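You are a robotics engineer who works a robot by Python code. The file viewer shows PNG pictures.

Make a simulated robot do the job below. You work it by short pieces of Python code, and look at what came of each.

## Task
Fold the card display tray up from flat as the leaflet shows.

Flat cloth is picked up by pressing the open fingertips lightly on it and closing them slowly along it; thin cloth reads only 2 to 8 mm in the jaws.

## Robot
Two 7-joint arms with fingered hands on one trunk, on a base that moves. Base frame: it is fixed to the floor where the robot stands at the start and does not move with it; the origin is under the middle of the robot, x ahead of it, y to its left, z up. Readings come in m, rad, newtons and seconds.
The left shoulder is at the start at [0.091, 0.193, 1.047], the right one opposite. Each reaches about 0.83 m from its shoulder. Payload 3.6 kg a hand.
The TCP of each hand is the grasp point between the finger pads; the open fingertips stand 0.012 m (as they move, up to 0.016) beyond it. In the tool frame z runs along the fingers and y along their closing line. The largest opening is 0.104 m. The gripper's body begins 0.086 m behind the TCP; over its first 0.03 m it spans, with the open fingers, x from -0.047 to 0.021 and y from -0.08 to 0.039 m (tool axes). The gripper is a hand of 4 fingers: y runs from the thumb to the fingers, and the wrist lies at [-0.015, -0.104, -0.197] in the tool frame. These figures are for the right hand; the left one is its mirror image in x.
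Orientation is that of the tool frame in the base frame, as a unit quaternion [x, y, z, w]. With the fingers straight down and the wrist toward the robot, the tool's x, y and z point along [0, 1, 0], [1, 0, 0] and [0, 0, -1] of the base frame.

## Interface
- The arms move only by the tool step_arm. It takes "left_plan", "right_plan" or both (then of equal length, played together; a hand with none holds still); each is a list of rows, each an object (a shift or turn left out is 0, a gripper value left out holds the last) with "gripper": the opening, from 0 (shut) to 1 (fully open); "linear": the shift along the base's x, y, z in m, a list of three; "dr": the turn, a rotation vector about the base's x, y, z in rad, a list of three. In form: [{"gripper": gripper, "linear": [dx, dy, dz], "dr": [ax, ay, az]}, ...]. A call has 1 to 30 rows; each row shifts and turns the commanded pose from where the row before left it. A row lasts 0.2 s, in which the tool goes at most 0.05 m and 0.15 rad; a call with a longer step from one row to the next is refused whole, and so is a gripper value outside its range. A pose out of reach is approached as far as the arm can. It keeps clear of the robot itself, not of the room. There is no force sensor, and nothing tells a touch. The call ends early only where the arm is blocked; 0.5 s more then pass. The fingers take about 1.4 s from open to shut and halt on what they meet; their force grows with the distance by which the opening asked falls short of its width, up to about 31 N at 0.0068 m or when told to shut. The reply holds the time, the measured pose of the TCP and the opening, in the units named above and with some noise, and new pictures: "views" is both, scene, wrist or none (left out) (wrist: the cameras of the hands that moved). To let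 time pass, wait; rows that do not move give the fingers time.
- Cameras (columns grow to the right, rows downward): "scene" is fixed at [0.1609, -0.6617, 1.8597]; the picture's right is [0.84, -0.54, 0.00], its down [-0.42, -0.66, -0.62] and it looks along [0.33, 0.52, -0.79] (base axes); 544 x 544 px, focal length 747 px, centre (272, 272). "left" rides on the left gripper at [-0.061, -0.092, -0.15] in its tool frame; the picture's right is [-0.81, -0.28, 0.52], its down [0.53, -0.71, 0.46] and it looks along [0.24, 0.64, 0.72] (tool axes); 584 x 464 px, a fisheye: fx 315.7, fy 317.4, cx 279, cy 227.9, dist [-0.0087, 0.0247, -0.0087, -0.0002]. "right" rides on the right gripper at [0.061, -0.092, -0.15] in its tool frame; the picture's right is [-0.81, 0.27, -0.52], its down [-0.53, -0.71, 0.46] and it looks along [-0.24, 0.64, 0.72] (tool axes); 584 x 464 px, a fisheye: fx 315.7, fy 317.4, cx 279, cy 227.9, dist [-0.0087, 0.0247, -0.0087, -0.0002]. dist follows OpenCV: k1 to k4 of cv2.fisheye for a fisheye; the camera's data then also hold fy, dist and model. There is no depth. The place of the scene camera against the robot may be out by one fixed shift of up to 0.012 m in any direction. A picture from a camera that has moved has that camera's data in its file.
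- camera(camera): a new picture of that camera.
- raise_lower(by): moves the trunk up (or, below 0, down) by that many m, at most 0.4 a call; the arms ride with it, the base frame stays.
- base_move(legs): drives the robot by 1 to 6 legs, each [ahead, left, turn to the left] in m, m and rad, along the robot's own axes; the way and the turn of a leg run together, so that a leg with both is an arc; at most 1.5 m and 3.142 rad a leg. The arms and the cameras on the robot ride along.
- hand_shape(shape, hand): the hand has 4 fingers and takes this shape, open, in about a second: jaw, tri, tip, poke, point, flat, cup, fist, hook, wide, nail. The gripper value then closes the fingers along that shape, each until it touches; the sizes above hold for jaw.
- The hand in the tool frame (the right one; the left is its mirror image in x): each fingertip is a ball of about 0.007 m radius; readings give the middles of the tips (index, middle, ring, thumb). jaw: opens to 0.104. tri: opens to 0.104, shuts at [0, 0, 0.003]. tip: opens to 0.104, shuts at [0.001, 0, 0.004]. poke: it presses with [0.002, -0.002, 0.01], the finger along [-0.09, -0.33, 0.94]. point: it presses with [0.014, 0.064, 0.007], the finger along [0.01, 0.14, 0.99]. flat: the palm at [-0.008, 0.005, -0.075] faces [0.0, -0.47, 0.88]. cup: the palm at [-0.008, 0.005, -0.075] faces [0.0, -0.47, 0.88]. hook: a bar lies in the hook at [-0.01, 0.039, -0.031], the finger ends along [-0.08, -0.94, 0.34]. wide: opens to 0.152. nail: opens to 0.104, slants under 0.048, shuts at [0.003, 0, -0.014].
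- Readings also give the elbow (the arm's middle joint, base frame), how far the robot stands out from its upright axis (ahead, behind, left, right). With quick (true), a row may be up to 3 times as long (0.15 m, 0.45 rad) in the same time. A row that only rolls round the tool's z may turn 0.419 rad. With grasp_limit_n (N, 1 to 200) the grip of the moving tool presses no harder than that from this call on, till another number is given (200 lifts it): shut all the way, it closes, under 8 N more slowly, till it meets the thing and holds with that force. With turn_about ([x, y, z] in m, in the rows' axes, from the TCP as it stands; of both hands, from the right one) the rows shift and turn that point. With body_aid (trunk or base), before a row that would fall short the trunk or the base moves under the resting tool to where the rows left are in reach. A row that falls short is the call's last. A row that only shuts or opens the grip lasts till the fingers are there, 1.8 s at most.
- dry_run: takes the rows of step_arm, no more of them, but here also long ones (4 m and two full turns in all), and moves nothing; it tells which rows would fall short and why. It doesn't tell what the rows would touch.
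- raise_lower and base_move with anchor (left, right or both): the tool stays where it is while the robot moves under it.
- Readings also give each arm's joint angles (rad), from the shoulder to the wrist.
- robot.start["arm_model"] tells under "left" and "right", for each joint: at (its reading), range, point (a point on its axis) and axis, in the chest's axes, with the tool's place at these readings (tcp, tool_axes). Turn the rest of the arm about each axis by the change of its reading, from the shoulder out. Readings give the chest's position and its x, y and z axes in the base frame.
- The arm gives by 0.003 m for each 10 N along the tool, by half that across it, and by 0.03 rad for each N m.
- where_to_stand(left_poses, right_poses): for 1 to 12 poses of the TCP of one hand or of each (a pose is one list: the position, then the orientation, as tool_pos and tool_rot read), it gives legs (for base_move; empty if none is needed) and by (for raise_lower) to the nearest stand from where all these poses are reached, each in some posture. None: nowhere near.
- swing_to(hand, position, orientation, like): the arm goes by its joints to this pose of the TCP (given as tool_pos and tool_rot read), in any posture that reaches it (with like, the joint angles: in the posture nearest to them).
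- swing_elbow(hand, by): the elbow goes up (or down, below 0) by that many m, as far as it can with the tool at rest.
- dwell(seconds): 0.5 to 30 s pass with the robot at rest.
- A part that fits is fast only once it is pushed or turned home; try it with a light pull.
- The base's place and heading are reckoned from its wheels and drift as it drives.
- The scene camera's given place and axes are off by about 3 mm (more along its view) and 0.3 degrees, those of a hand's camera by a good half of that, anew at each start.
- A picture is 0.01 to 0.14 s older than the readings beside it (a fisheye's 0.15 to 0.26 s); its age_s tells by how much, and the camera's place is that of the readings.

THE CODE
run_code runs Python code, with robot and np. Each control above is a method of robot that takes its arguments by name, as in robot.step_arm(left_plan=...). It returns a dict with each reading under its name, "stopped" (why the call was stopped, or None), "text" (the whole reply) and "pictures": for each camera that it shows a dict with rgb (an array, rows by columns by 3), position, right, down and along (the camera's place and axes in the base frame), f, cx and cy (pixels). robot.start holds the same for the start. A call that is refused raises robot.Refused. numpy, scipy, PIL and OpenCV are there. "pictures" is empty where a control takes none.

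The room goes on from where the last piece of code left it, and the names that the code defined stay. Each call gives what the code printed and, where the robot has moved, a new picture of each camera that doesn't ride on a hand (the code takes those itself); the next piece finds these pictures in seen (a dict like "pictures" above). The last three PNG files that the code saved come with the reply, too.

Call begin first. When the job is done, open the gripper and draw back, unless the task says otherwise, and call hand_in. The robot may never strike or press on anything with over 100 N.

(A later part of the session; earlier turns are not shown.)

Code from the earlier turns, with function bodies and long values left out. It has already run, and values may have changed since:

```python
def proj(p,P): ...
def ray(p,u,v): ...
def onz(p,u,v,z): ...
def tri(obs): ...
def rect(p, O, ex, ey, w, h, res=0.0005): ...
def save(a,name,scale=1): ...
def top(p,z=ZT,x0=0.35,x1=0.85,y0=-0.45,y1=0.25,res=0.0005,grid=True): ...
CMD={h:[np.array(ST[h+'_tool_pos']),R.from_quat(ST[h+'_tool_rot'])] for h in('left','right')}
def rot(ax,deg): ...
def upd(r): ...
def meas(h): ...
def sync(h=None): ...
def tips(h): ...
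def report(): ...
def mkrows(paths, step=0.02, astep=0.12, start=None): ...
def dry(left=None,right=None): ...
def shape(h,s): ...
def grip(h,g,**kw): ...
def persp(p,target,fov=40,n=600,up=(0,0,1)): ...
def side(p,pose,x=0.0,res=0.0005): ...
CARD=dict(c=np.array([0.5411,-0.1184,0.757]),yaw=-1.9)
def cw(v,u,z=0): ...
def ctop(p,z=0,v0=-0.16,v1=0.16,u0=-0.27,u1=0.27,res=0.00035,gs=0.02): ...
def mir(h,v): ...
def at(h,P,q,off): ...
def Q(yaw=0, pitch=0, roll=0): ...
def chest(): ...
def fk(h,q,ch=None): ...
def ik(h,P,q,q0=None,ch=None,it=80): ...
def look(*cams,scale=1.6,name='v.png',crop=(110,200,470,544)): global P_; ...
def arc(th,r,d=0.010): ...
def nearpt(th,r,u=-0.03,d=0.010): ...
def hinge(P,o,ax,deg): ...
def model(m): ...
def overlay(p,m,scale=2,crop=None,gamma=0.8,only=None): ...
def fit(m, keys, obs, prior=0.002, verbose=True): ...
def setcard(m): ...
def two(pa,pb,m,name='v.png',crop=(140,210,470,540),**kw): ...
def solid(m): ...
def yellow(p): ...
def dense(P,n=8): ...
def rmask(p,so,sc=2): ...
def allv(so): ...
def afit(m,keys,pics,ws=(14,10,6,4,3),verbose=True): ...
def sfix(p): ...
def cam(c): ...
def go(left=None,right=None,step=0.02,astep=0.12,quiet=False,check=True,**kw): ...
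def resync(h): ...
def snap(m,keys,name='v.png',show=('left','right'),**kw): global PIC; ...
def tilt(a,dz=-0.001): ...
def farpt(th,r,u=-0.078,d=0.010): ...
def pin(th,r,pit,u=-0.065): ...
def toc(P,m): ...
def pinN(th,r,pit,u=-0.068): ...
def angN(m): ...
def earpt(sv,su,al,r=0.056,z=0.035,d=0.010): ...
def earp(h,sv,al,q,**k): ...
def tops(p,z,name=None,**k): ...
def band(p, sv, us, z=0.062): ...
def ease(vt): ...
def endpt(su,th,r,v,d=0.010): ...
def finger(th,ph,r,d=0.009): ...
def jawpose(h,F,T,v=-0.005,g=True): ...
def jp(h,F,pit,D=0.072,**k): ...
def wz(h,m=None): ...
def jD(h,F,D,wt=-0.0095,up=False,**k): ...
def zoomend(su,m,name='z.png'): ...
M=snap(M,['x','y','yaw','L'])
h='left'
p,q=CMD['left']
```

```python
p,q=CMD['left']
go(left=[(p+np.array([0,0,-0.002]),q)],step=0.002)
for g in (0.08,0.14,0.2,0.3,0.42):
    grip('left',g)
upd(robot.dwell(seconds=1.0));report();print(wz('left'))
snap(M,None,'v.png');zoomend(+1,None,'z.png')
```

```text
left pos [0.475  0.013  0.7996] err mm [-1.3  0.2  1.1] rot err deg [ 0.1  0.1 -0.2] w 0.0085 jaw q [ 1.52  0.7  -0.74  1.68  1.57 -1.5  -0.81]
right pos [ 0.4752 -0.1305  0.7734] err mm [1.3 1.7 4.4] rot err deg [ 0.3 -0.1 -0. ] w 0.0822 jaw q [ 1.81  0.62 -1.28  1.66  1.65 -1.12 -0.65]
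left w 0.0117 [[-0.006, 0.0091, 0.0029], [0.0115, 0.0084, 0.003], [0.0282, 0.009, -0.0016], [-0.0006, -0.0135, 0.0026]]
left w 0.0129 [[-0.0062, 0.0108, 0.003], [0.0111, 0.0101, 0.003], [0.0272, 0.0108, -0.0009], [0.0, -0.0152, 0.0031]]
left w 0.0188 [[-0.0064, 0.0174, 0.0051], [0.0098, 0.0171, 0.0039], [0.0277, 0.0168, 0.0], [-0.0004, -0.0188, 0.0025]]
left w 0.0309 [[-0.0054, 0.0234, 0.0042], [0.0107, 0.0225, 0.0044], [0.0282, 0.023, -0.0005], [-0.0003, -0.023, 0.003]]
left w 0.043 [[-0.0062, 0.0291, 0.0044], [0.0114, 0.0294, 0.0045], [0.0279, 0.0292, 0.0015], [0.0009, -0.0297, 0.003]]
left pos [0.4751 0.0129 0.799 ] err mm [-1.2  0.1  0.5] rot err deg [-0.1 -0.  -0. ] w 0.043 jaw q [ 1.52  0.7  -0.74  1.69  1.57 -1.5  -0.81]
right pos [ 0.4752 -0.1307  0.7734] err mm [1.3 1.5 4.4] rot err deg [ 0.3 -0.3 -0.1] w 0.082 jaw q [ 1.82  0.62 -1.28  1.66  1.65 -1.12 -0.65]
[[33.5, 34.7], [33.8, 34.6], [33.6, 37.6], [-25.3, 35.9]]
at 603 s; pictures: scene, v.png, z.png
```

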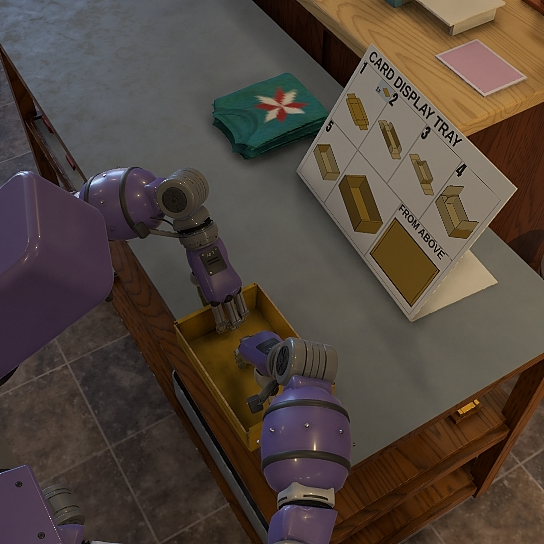

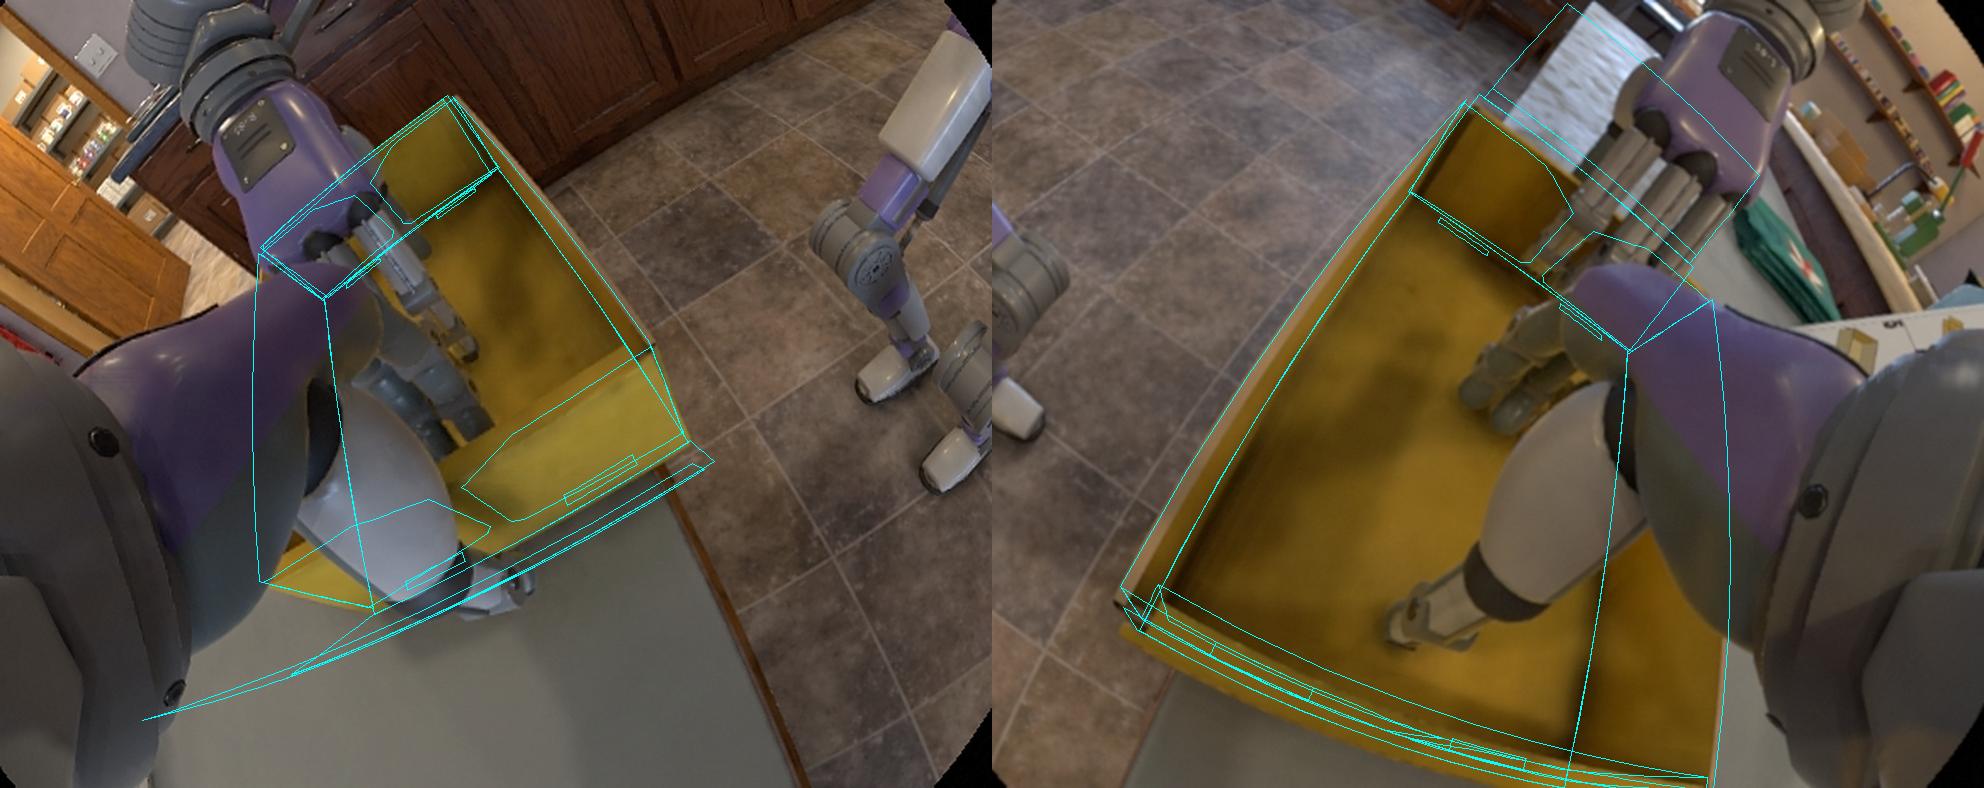

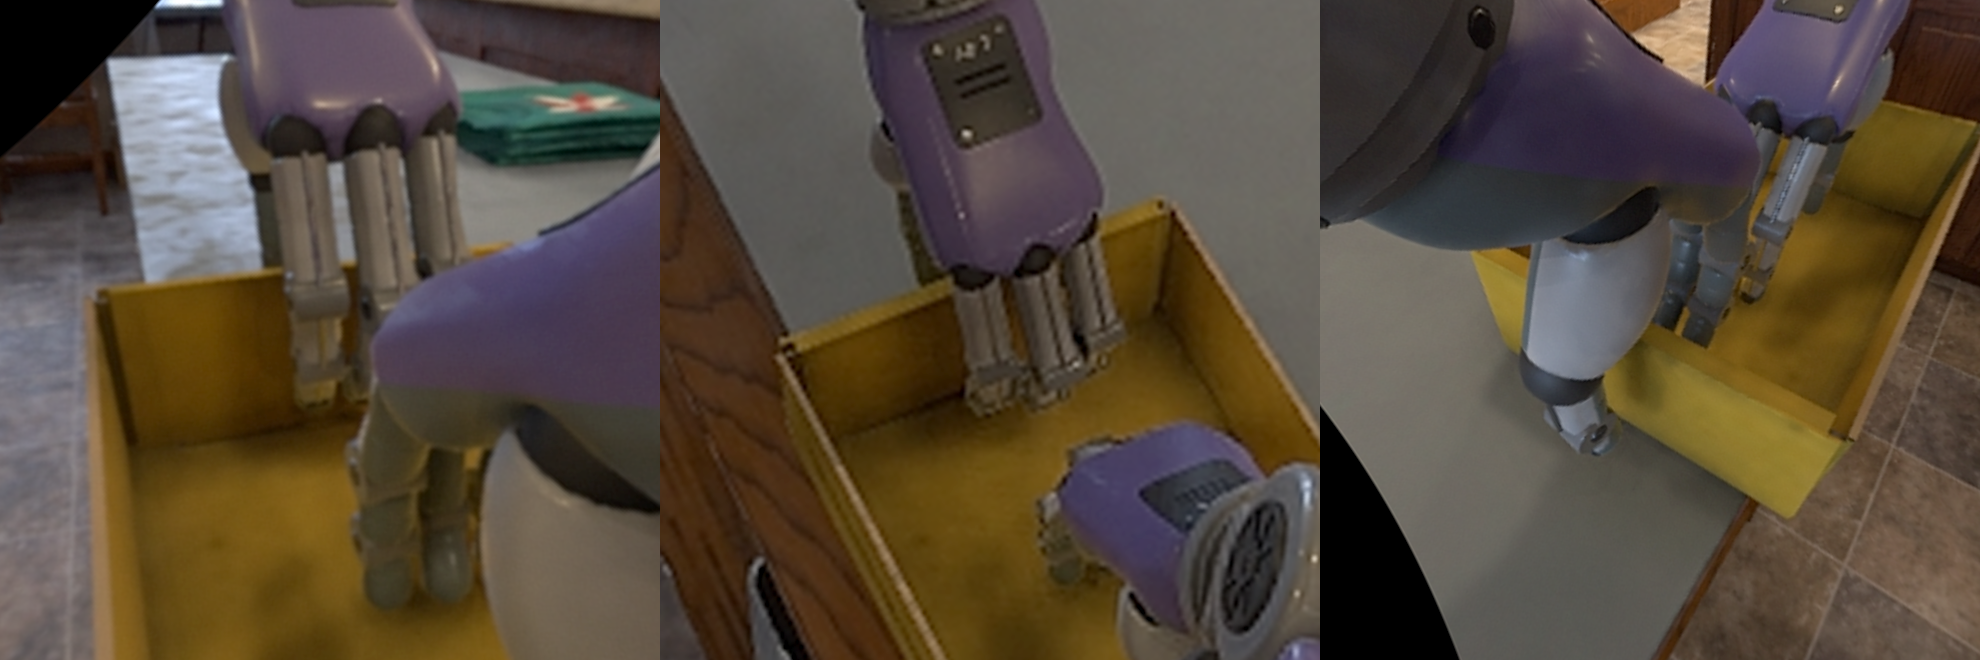

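```python
pl,ql=CMD['left'];pr,qr=CMD['right']
go(left=[(pl+np.array([0,0,0.03]),ql),(pl+np.array([0,0.0,0.075]),ql)],step=0.012)
go(right=[(pr+np.array([0,0,0.012]),qr)],step=0.004)
go(left=[(pl+np.array([0,0.03,0.10]),ql)],right=[(pr+np.array([0,0,0.125]),qr)],step=0.015)
M=dict(M);print(M)
snap(M,None,'v.png')
save(np.hstack([persp(PIC[c],cw(0,0,0.03),f,660) for c,f in (('left',60),('scene',17),('right',65))]),'z.png')
```

```text
left pos [0.4728 0.0117 0.8741] err mm [-3.5 -1.1  0.6] rot err deg [-0.1 -0.  -0. ] w 0.043 jaw q [ 1.67  0.69 -0.72  1.7   1.66 -1.61 -0.7 ]
right pos [ 0.4752 -0.1307  0.7734] err mm [1.3 1.5 4.4] rot err deg [ 0.5 -0.2 -0. ] w 0.082 jaw q [ 1.81  0.62 -1.28  1.66  1.65 -1.12 -0.65]
left pos [0.4733 0.0116 0.874 ] err mm [-3.  -1.2  0.5] rot err deg [-0.1 -0.  -0. ] w 0.043 jaw q [ 1.67  0.69 -0.72  1.7   1.66 -1.61 -0.7 ]
right pos [ 0.4748 -0.131   0.7806] err mm [ 0.9  1.2 -0.4] rot err deg [0.  0.  0.1] w 0.0857 jaw q [ 1.83  0.62 -1.27  1.66  1.65 -1.13 -0.64]
left pos [0.475  0.0431 0.8976] err mm [-1.3  0.3 -0.9] rot err deg [-0.2  0.1 -0.1] w 0.043 jaw q [ 1.7   0.74 -0.68  1.67  1.71 -1.67 -0.74]
right pos [ 0.4727 -0.1321  0.893 ] err mm [-1.2  0.1 -1. ] rot err deg [ 0.  0. -0.] w 0.0859 jaw q [ 2.01  0.61 -1.18  1.69  1.77 -1.31 -0.52]
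{'x': 0.4818, 'y': -0.1002, 'z': 0.7605, 'yaw': 0.2316, 'rx': 0, 'ry': 0, 'N': 87, 'F': 87, 'NL': 91, 'NR': 90, 'FL': 93, 'FR': 90, 'L': 58.345, 'R': 90, 'Ls': 6, 'Rs': 90, 'Li': 6, 'Ri': 90}
Traceback (most recent call last):
  File "code85", line 7, in <module>
    save(np.hstack([persp(PIC[c],cw(0,0,0.03),f,660) for c,f in (('left',60),('scene',17),('right',65))]),'z.png')
    ~~~~^^^^^^^^^^^^^^^^^^^^^^^^^^^^^^^^^^^^^^^^^^^^^^^^^^^^^^^^^^^^^^^^^^^^^^^^^^^^^^^^^^^^^^^^^^^^^^^^^^^^^^^^^^
  File "code2", line 41, in save
    im=Image.fromarray(a)
TypeError: Cannot handle this data type: (1, 1), |O
at 609 s; pictures: scene, v.png
```

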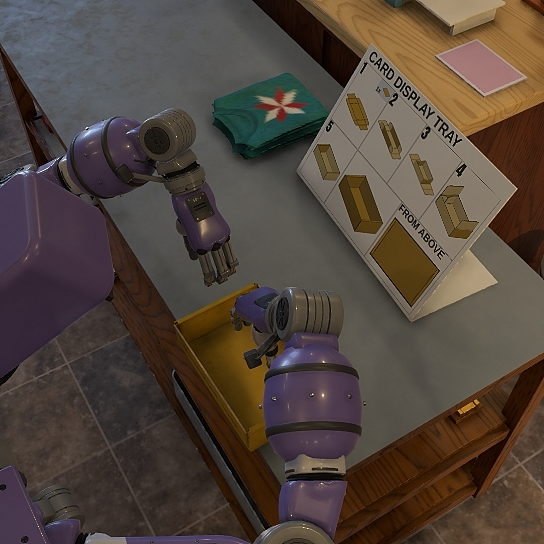

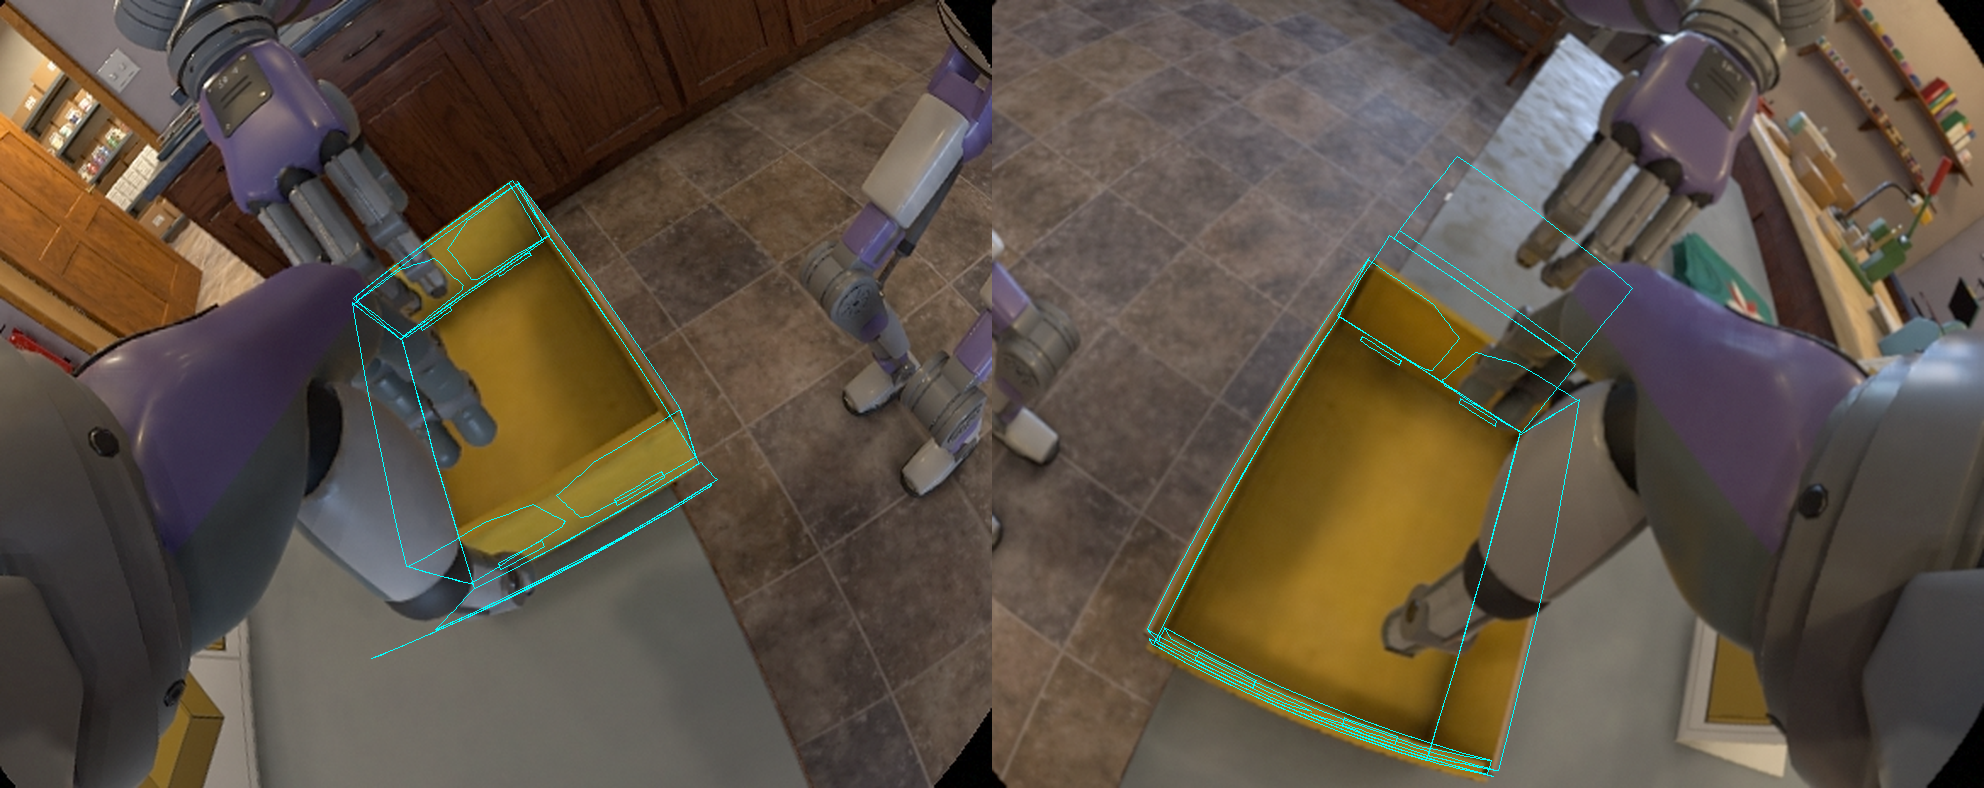

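```python
M.update(L=90,Ls=90,Li=90,NL=90,FL=90)
M3=afit(M,['x','y','yaw','N','F'],list(PIC.values()))
print(M3)
two(PIC['left'],PIC['right'],M3,'v.png')
save(np.hstack([overlay(persp(PIC[c],cw(0,0,0.03),f,660),None,1) for c,f in (('left',60),('scene',17),('right',65))]),'z.png')
```

```text
{'x': 0.4831, 'y': -0.1027, 'yaw': 0.1, 'N': 88.6, 'F': 92.5} n 321 med 0.45
{'x': 0.4831, 'y': -0.1027, 'z': 0.7605, 'yaw': 0.1073, 'rx': 0, 'ry': 0, 'N': 88.6405, 'F': 92.5009, 'NL': 90, 'NR': 90, 'FL': 90, 'FR': 90, 'L': 90, 'R': 90, 'Ls': 90, 'Rs': 90, 'Li': 90, 'Ri': 90}
at 609 s; pictures: v.png, z.png
```

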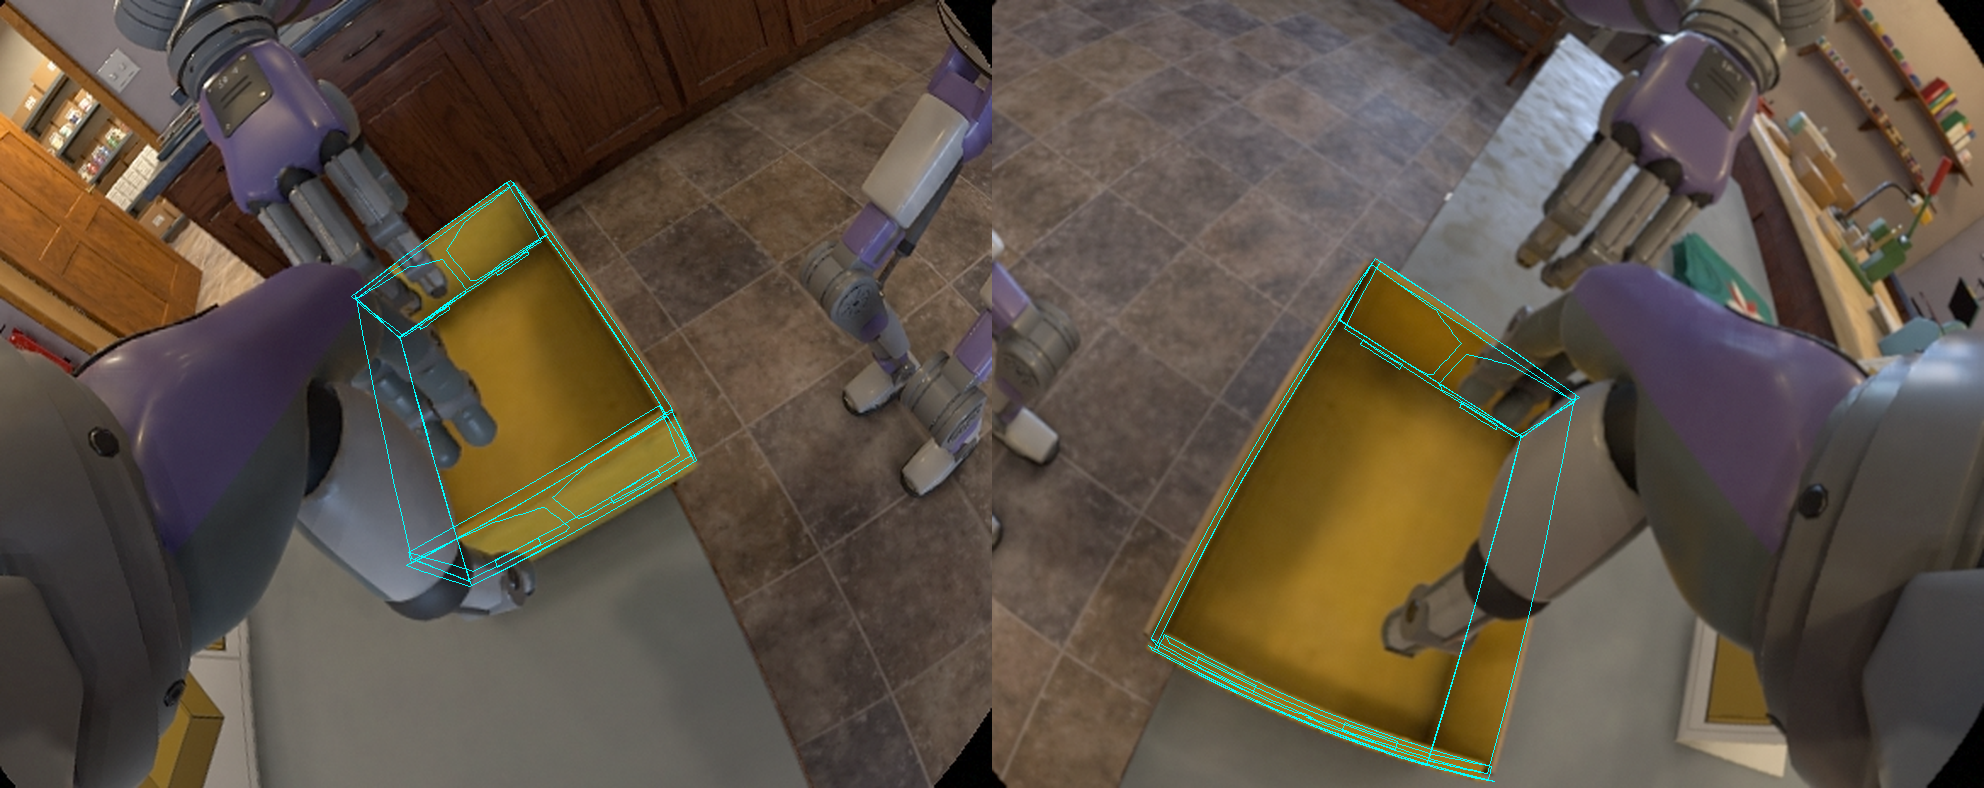

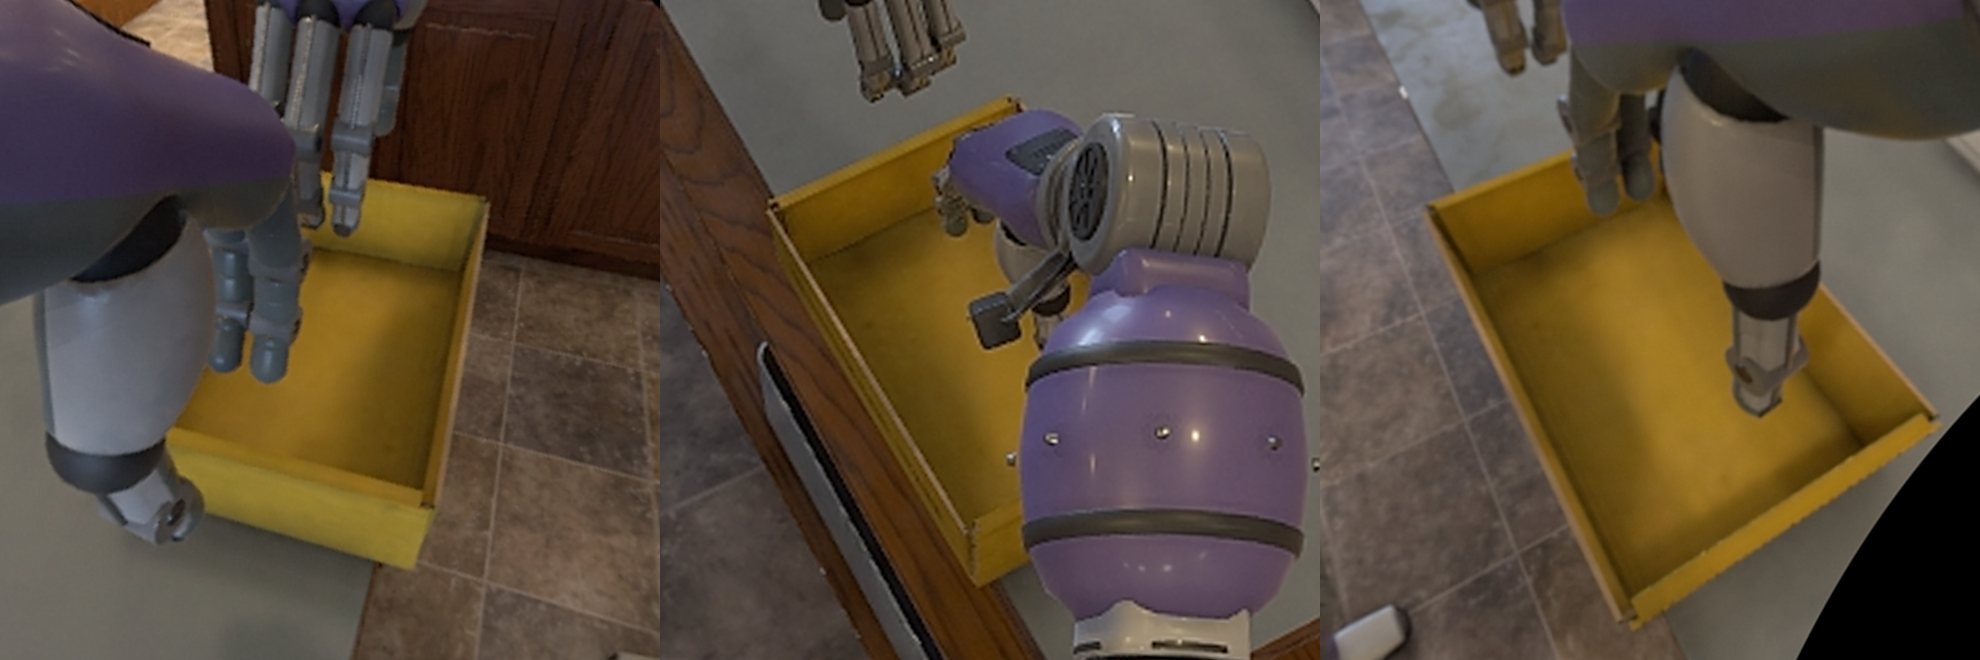

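```python
M=dict(M3,N=88,F=89);setcard(M);print(CARD)
RING=[-0.027,0.013,0.0]
qL=rot('y',-15)*Q(-90);qR=rot('y',-15)*Q(90)
def PP(h,v,z,g=0.1): return at(h,cw(v,0.085 if h=='left' else -0.085,z),qL if h=='left' else qR,RING)+(g,)
print(qL.apply([0,0,1]),PP('left',-0.105,0.032)[0],PP('right',-0.105,0.032)[0])
pl_=[PP('left',-0.03,0.125),PP('left',-0.108,0.115),PP('left',-0.108,0.034)]
pr_=[PP('right',-0.03,0.125),PP('right',-0.108,0.115),PP('right',-0.108,0.034)]
dry(left=pl_+[PP('left',-0.025,0.034)],right=pr_+[PP('right',-0.025,0.034)])
```

```text
{'c': array([ 0.4831, -0.1027,  0.76  ]), 'yaw': 0.1073}
[ 2.58819045e-01 -2.71050543e-20 -9.65925826e-01] [ 0.35183753 -0.00494737  0.7850056 ] [ 0.35220293 -0.20094703  0.7850182 ]
every row is in reach
left fingertips at the last pose, as now bent (base frame): [[0.426, -0.034, 0.782], [0.442, -0.034, 0.787], [0.458, -0.034, 0.794], [0.432, 0.025, 0.785]]
right fingertips at the last pose, as now bent (base frame): [[0.428, -0.152, 0.781], [0.444, -0.152, 0.786], [0.459, -0.151, 0.793], [0.434, -0.25, 0.783]]
at 609 s; pictures: scene
```

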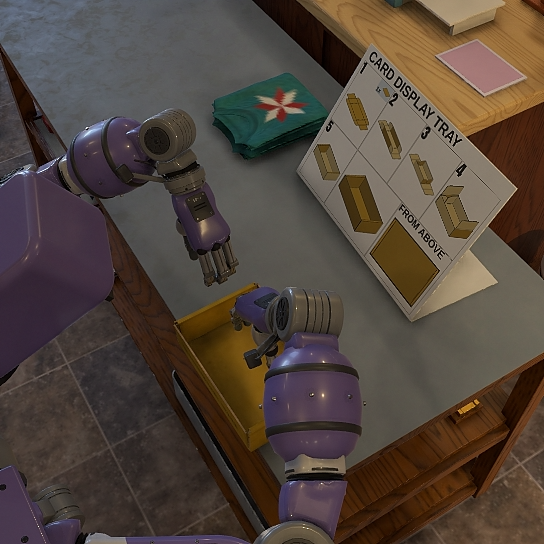

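```python
go(left=pl_[:2],right=pr_[:2],step=0.02)
go(left=pl_[2:],right=pr_[2:],step=0.012)
print(toc(tips('left'),M).round(4),toc(tips('right'),M).round(4))
snap(M,None,'v.png')
```

```text
left pos [ 0.348  -0.006   0.8696] err mm [-0.8 -1.   1.6] rot err deg [0.1 0.2 0.1] w 0.0116 jaw q [ 1.41  0.96 -0.6   2.44  1.49 -1.38 -0.4 ]
right pos [ 0.3508 -0.1998  0.8665] err mm [ 1.6  1.2 -1.5] rot err deg [ 0.3  0.2 -0.2] w 0.0112 jaw q [ 1.86  1.11 -1.13  2.43  1.54 -1.08 -0.36]
left pos [ 0.3471 -0.0048  0.7882] err mm [-1.7  0.2  1.2] rot err deg [0.1 0.3 0.1] w 0.0116 jaw q [ 1.19  1.   -0.7   2.42  1.29 -1.2  -0.53]
right pos [ 0.3508 -0.1995  0.7856] err mm [ 1.6  1.5 -1.4] rot err deg [ 0.3  0.2 -0.2] w 0.0112 jaw q [ 1.69  1.12 -1.28  2.4   1.3  -0.93 -0.41]
[[-0.1404  0.0863  0.0222]
 [-0.1252  0.0859  0.0266]
 [-0.1079  0.0856  0.033 ]
 [-0.135   0.1116  0.0246]] [[-0.1375 -0.084   0.0196]
 [-0.121  -0.0838  0.0258]
 [-0.1063 -0.083   0.032 ]
 [-0.1323 -0.1096  0.0221]]
at 614 s; pictures: scene, v.png
```

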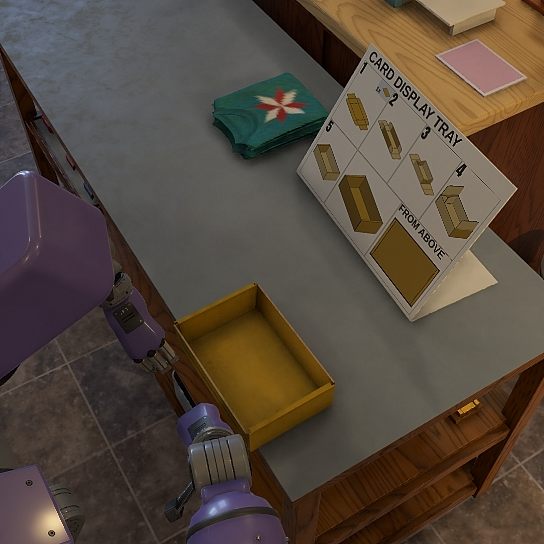

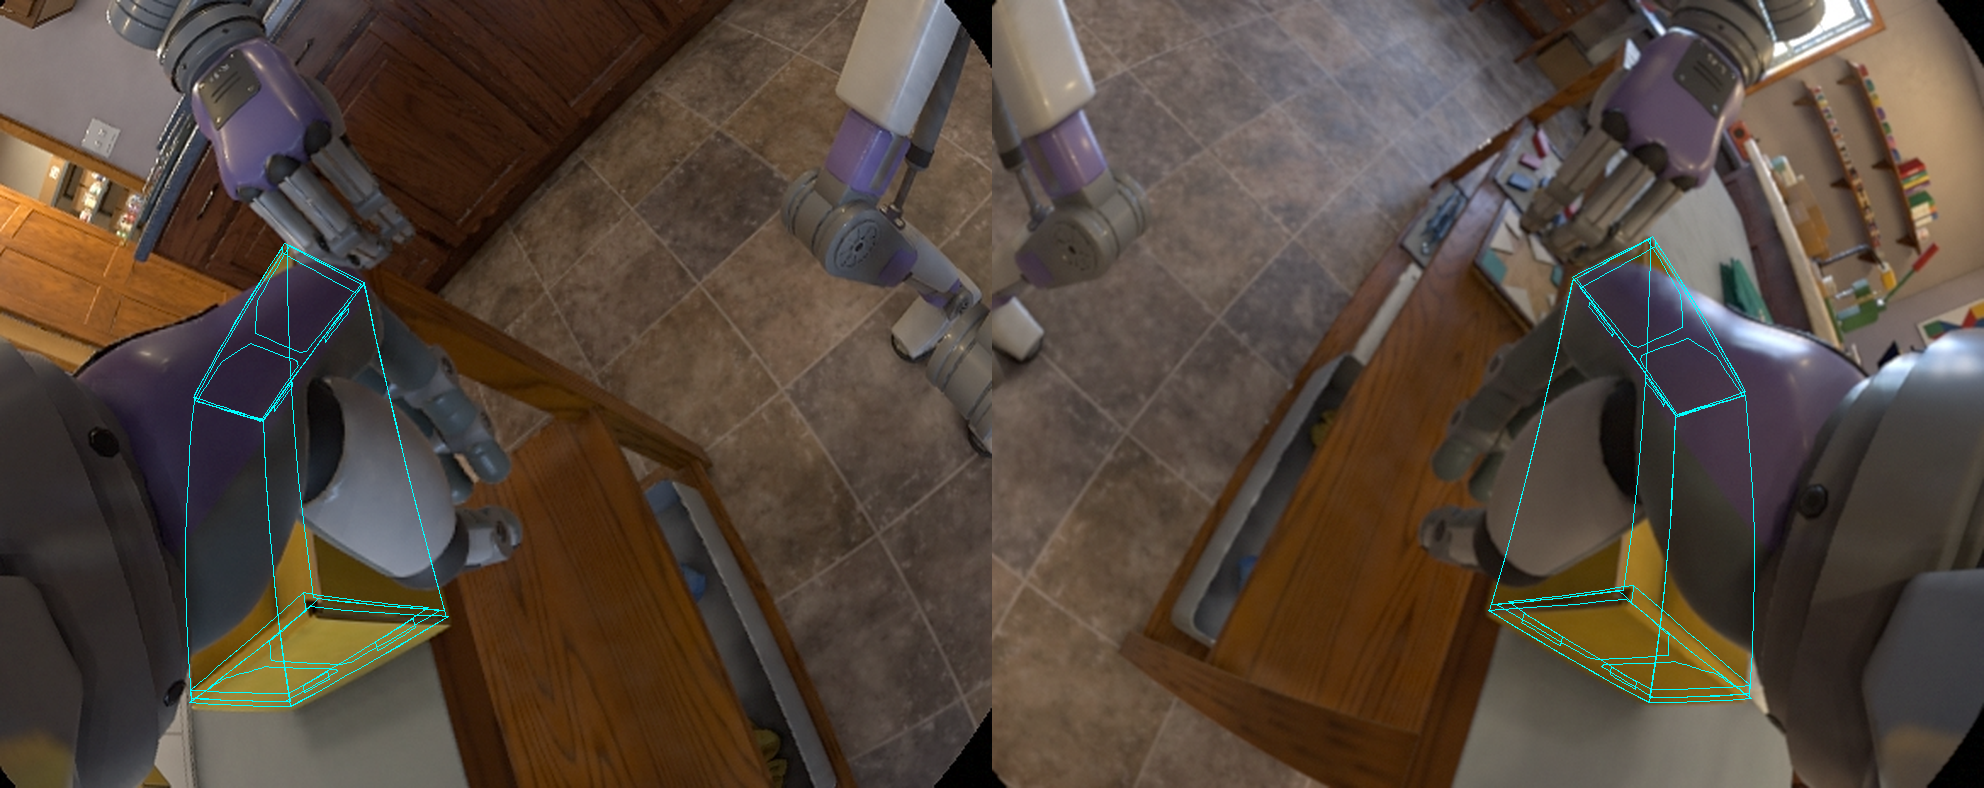

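```python
go(left=[PP('left',-0.063,0.034)],right=[PP('right',-0.064,0.036)],step=0.004)
M4=snap(dict(M,x=M['x']+0.025),['x','y','yaw'],'v.png',show=('scene','right'))
```

```text
left pos [ 0.3933 -0.0046  0.7896] err mm [-0.5  0.3  2.6] rot err deg [0.1 0.2 0.1] w 0.0116 jaw q [ 1.27  0.92 -0.71  2.25  1.34 -1.24 -0.63]
right pos [ 0.3935 -0.1994  0.7881] err mm [ 0.3  1.5 -0.9] rot err deg [ 0.3  0.2 -0.2] w 0.0112 jaw q [ 1.72  1.05 -1.26  2.24  1.4  -0.95 -0.52]
{'x': 0.509, 'y': -0.1029, 'yaw': 0.1} n 224 med 0.76
at 617 s; pictures: scene, v.png
```

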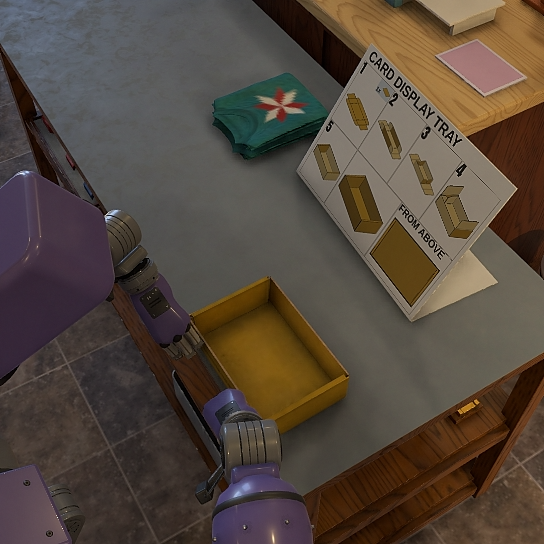

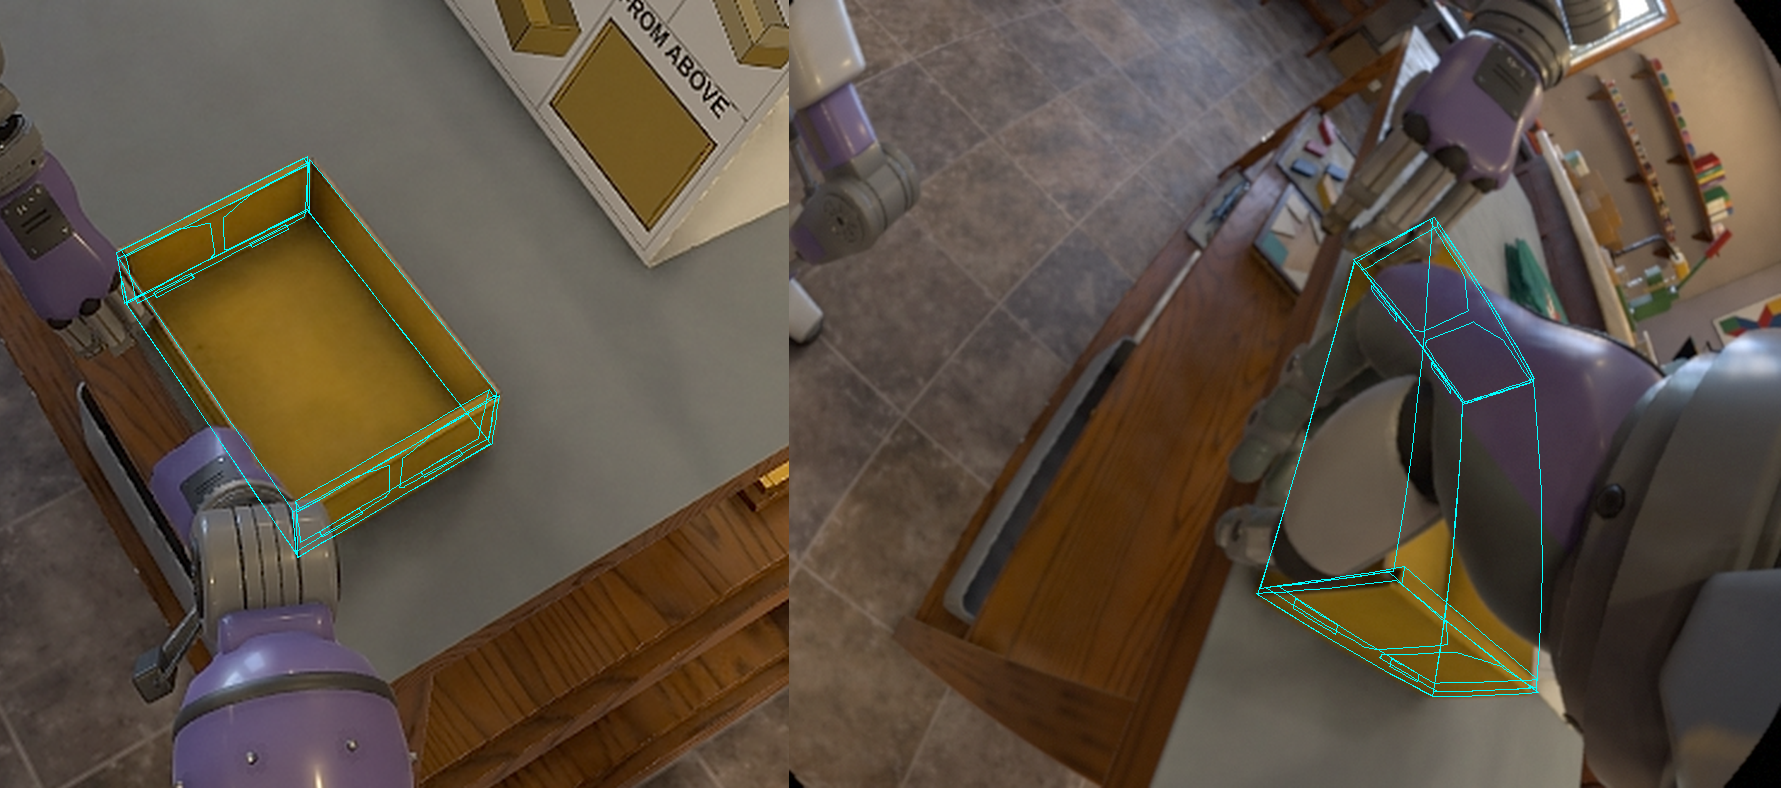

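```python
go(left=[PP('left',-0.028,0.034)],right=[PP('right',-0.029,0.036)],step=0.004)
go(left=[PP('left',-0.05,0.038),PP('left',-0.05,0.13)],right=[PP('right',-0.05,0.04),PP('right',-0.05,0.13)],step=0.015)
M4=snap(dict(M4,x=M4['x']+0.035),['x','y','yaw'],'v.png',show=('scene','right'))
M=dict(M4);setcard(M)
```

```text
left pos [ 0.4282 -0.0046  0.7887] err mm [-0.6  0.2  1.7] rot err deg [0.1 0.2 0.1] w 0.0116 jaw q [ 1.33  0.86 -0.73  2.12  1.36 -1.26 -0.7 ]
right pos [ 0.4289 -0.201   0.788 ] err mm [ 0.7 -0.2 -1. ] rot err deg [ 0.3  0.2 -0.2] w 0.0112 jaw q [ 1.74  0.98 -1.24  2.11  1.46 -0.97 -0.62]
left pos [ 0.405  -0.0056  0.8839] err mm [-1.8 -0.8  0.9] rot err deg [0.1 0.2 0.1] w 0.0116 jaw q [ 1.52  0.86 -0.64  2.22  1.52 -1.44 -0.52]
right pos [ 0.4092 -0.2011  0.882 ] err mm [ 2.  -0.3 -1. ] rot err deg [ 0.3  0.2 -0.2] w 0.0112 jaw q [ 1.91  1.01 -1.13  2.21  1.62 -1.13 -0.5 ]
{'x': 0.5445, 'y': -0.102, 'yaw': 0.5} n 331 med 0.6
at 622 s; pictures: scene, v.png
```

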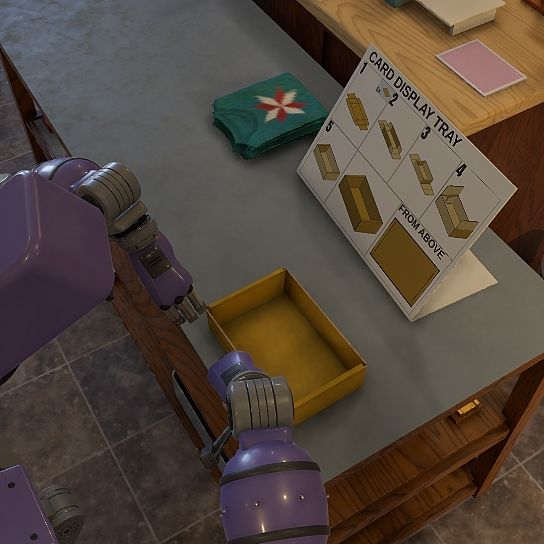

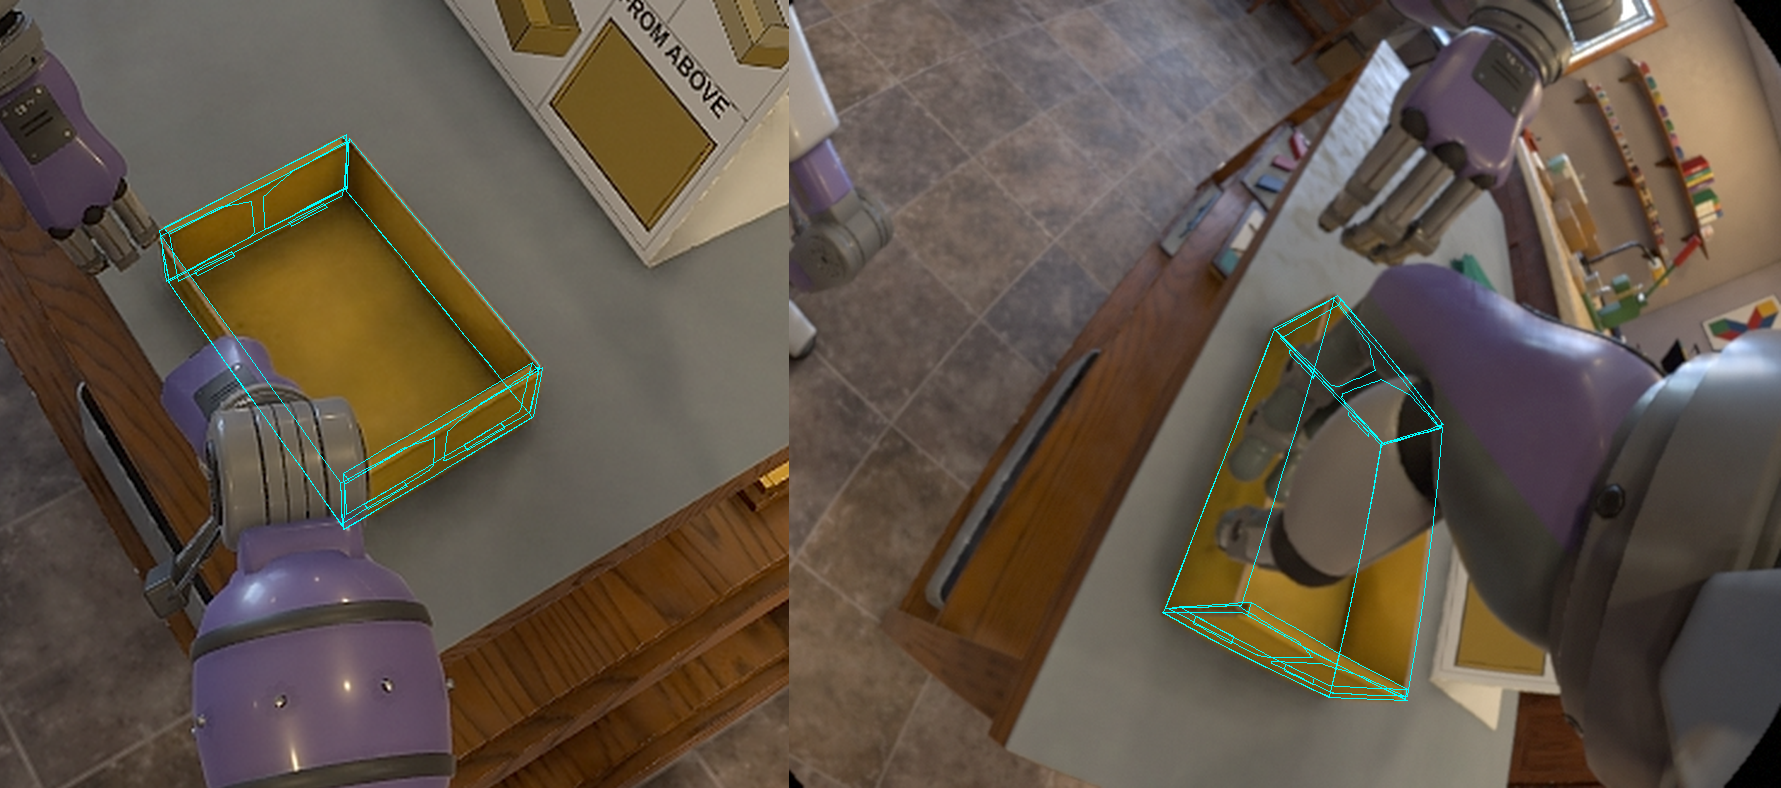

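```python
go(left=[(cw(-0.06,0.08,0.125),Q(-90),0.6),(cw(0.05,0.0,0.10),Q(-90),0.6)],right=[(cw(-0.07,-0.20,0.14),Q(90),0.6),(cw(-0.05,-0.26,0.14),Q(90),0.6)],step=0.025)
upd(robot.dwell(seconds=0.6));A1=cam('left');A1r=cam('right')
go(left=[(cw(-0.05,0.26,0.14),Q(-90),0.6)],step=0.03)
go(right=[(cw(0.05,0.0,0.10),Q(90),0.6)],step=0.03)
upd(robot.dwell(seconds=0.6));A2=cam('right');A2l=cam('left')
save(np.hstack([overlay(persp(A1,cw(0,-0.10,0.03),42,990),None,1),overlay(persp(A2,cw(0,0.10,0.03),42,990),None,1)]),'z.png')
save(np.hstack([tops(A1,0.0635),tops(A2,0.0635)]),'t.png')
two(A1,A2,M,'v.png')
```

```text
left pos [ 0.5907 -0.1036  0.8593] err mm [-3.8 -2.  -0.7] rot err deg [0.2 0.2 0.1] w 0.0607 jaw q [ 1.92  0.2  -0.85  0.95  1.47 -1.54 -0.93]
right pos [ 0.4978 -0.3617  0.901 ] err mm [1.2 0.7 1. ] rot err deg [ 0.   0.  -0.2] w 0.0615 jaw q [ 2.01  0.98 -1.12  1.42  2.01 -1.57 -1.09]
left pos [0.4893 0.1588 0.8976] err mm [-3.1  1.2 -2.4] rot err deg [ 0.1  0.  -0. ] w 0.0607 jaw q [ 1.71  0.88 -0.61  1.44  1.78 -1.79 -1.03]
right pos [ 0.4981 -0.362   0.9009] err mm [1.5 0.4 0.9] rot err deg [ 0.   0.  -0.2] w 0.0615 jaw q [ 2.    0.98 -1.12  1.42  2.01 -1.57 -1.1 ]
left pos [0.4889 0.1575 0.8982] err mm [-3.5 -0.1 -1.8] rot err deg [ 0.2  0.  -0. ] w 0.0607 jaw q [ 1.71  0.88 -0.61  1.44  1.78 -1.79 -1.03]
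right pos [ 0.598  -0.1008  0.859 ] err mm [ 3.5  0.8 -1. ] rot err deg [-0.1  0.1 -0.2] w 0.0615 jaw q [ 2.07  0.22 -1.23  0.86  1.81 -1.37 -0.99]
at 631 s; pictures: scene, z.png, t.png, v.png
```

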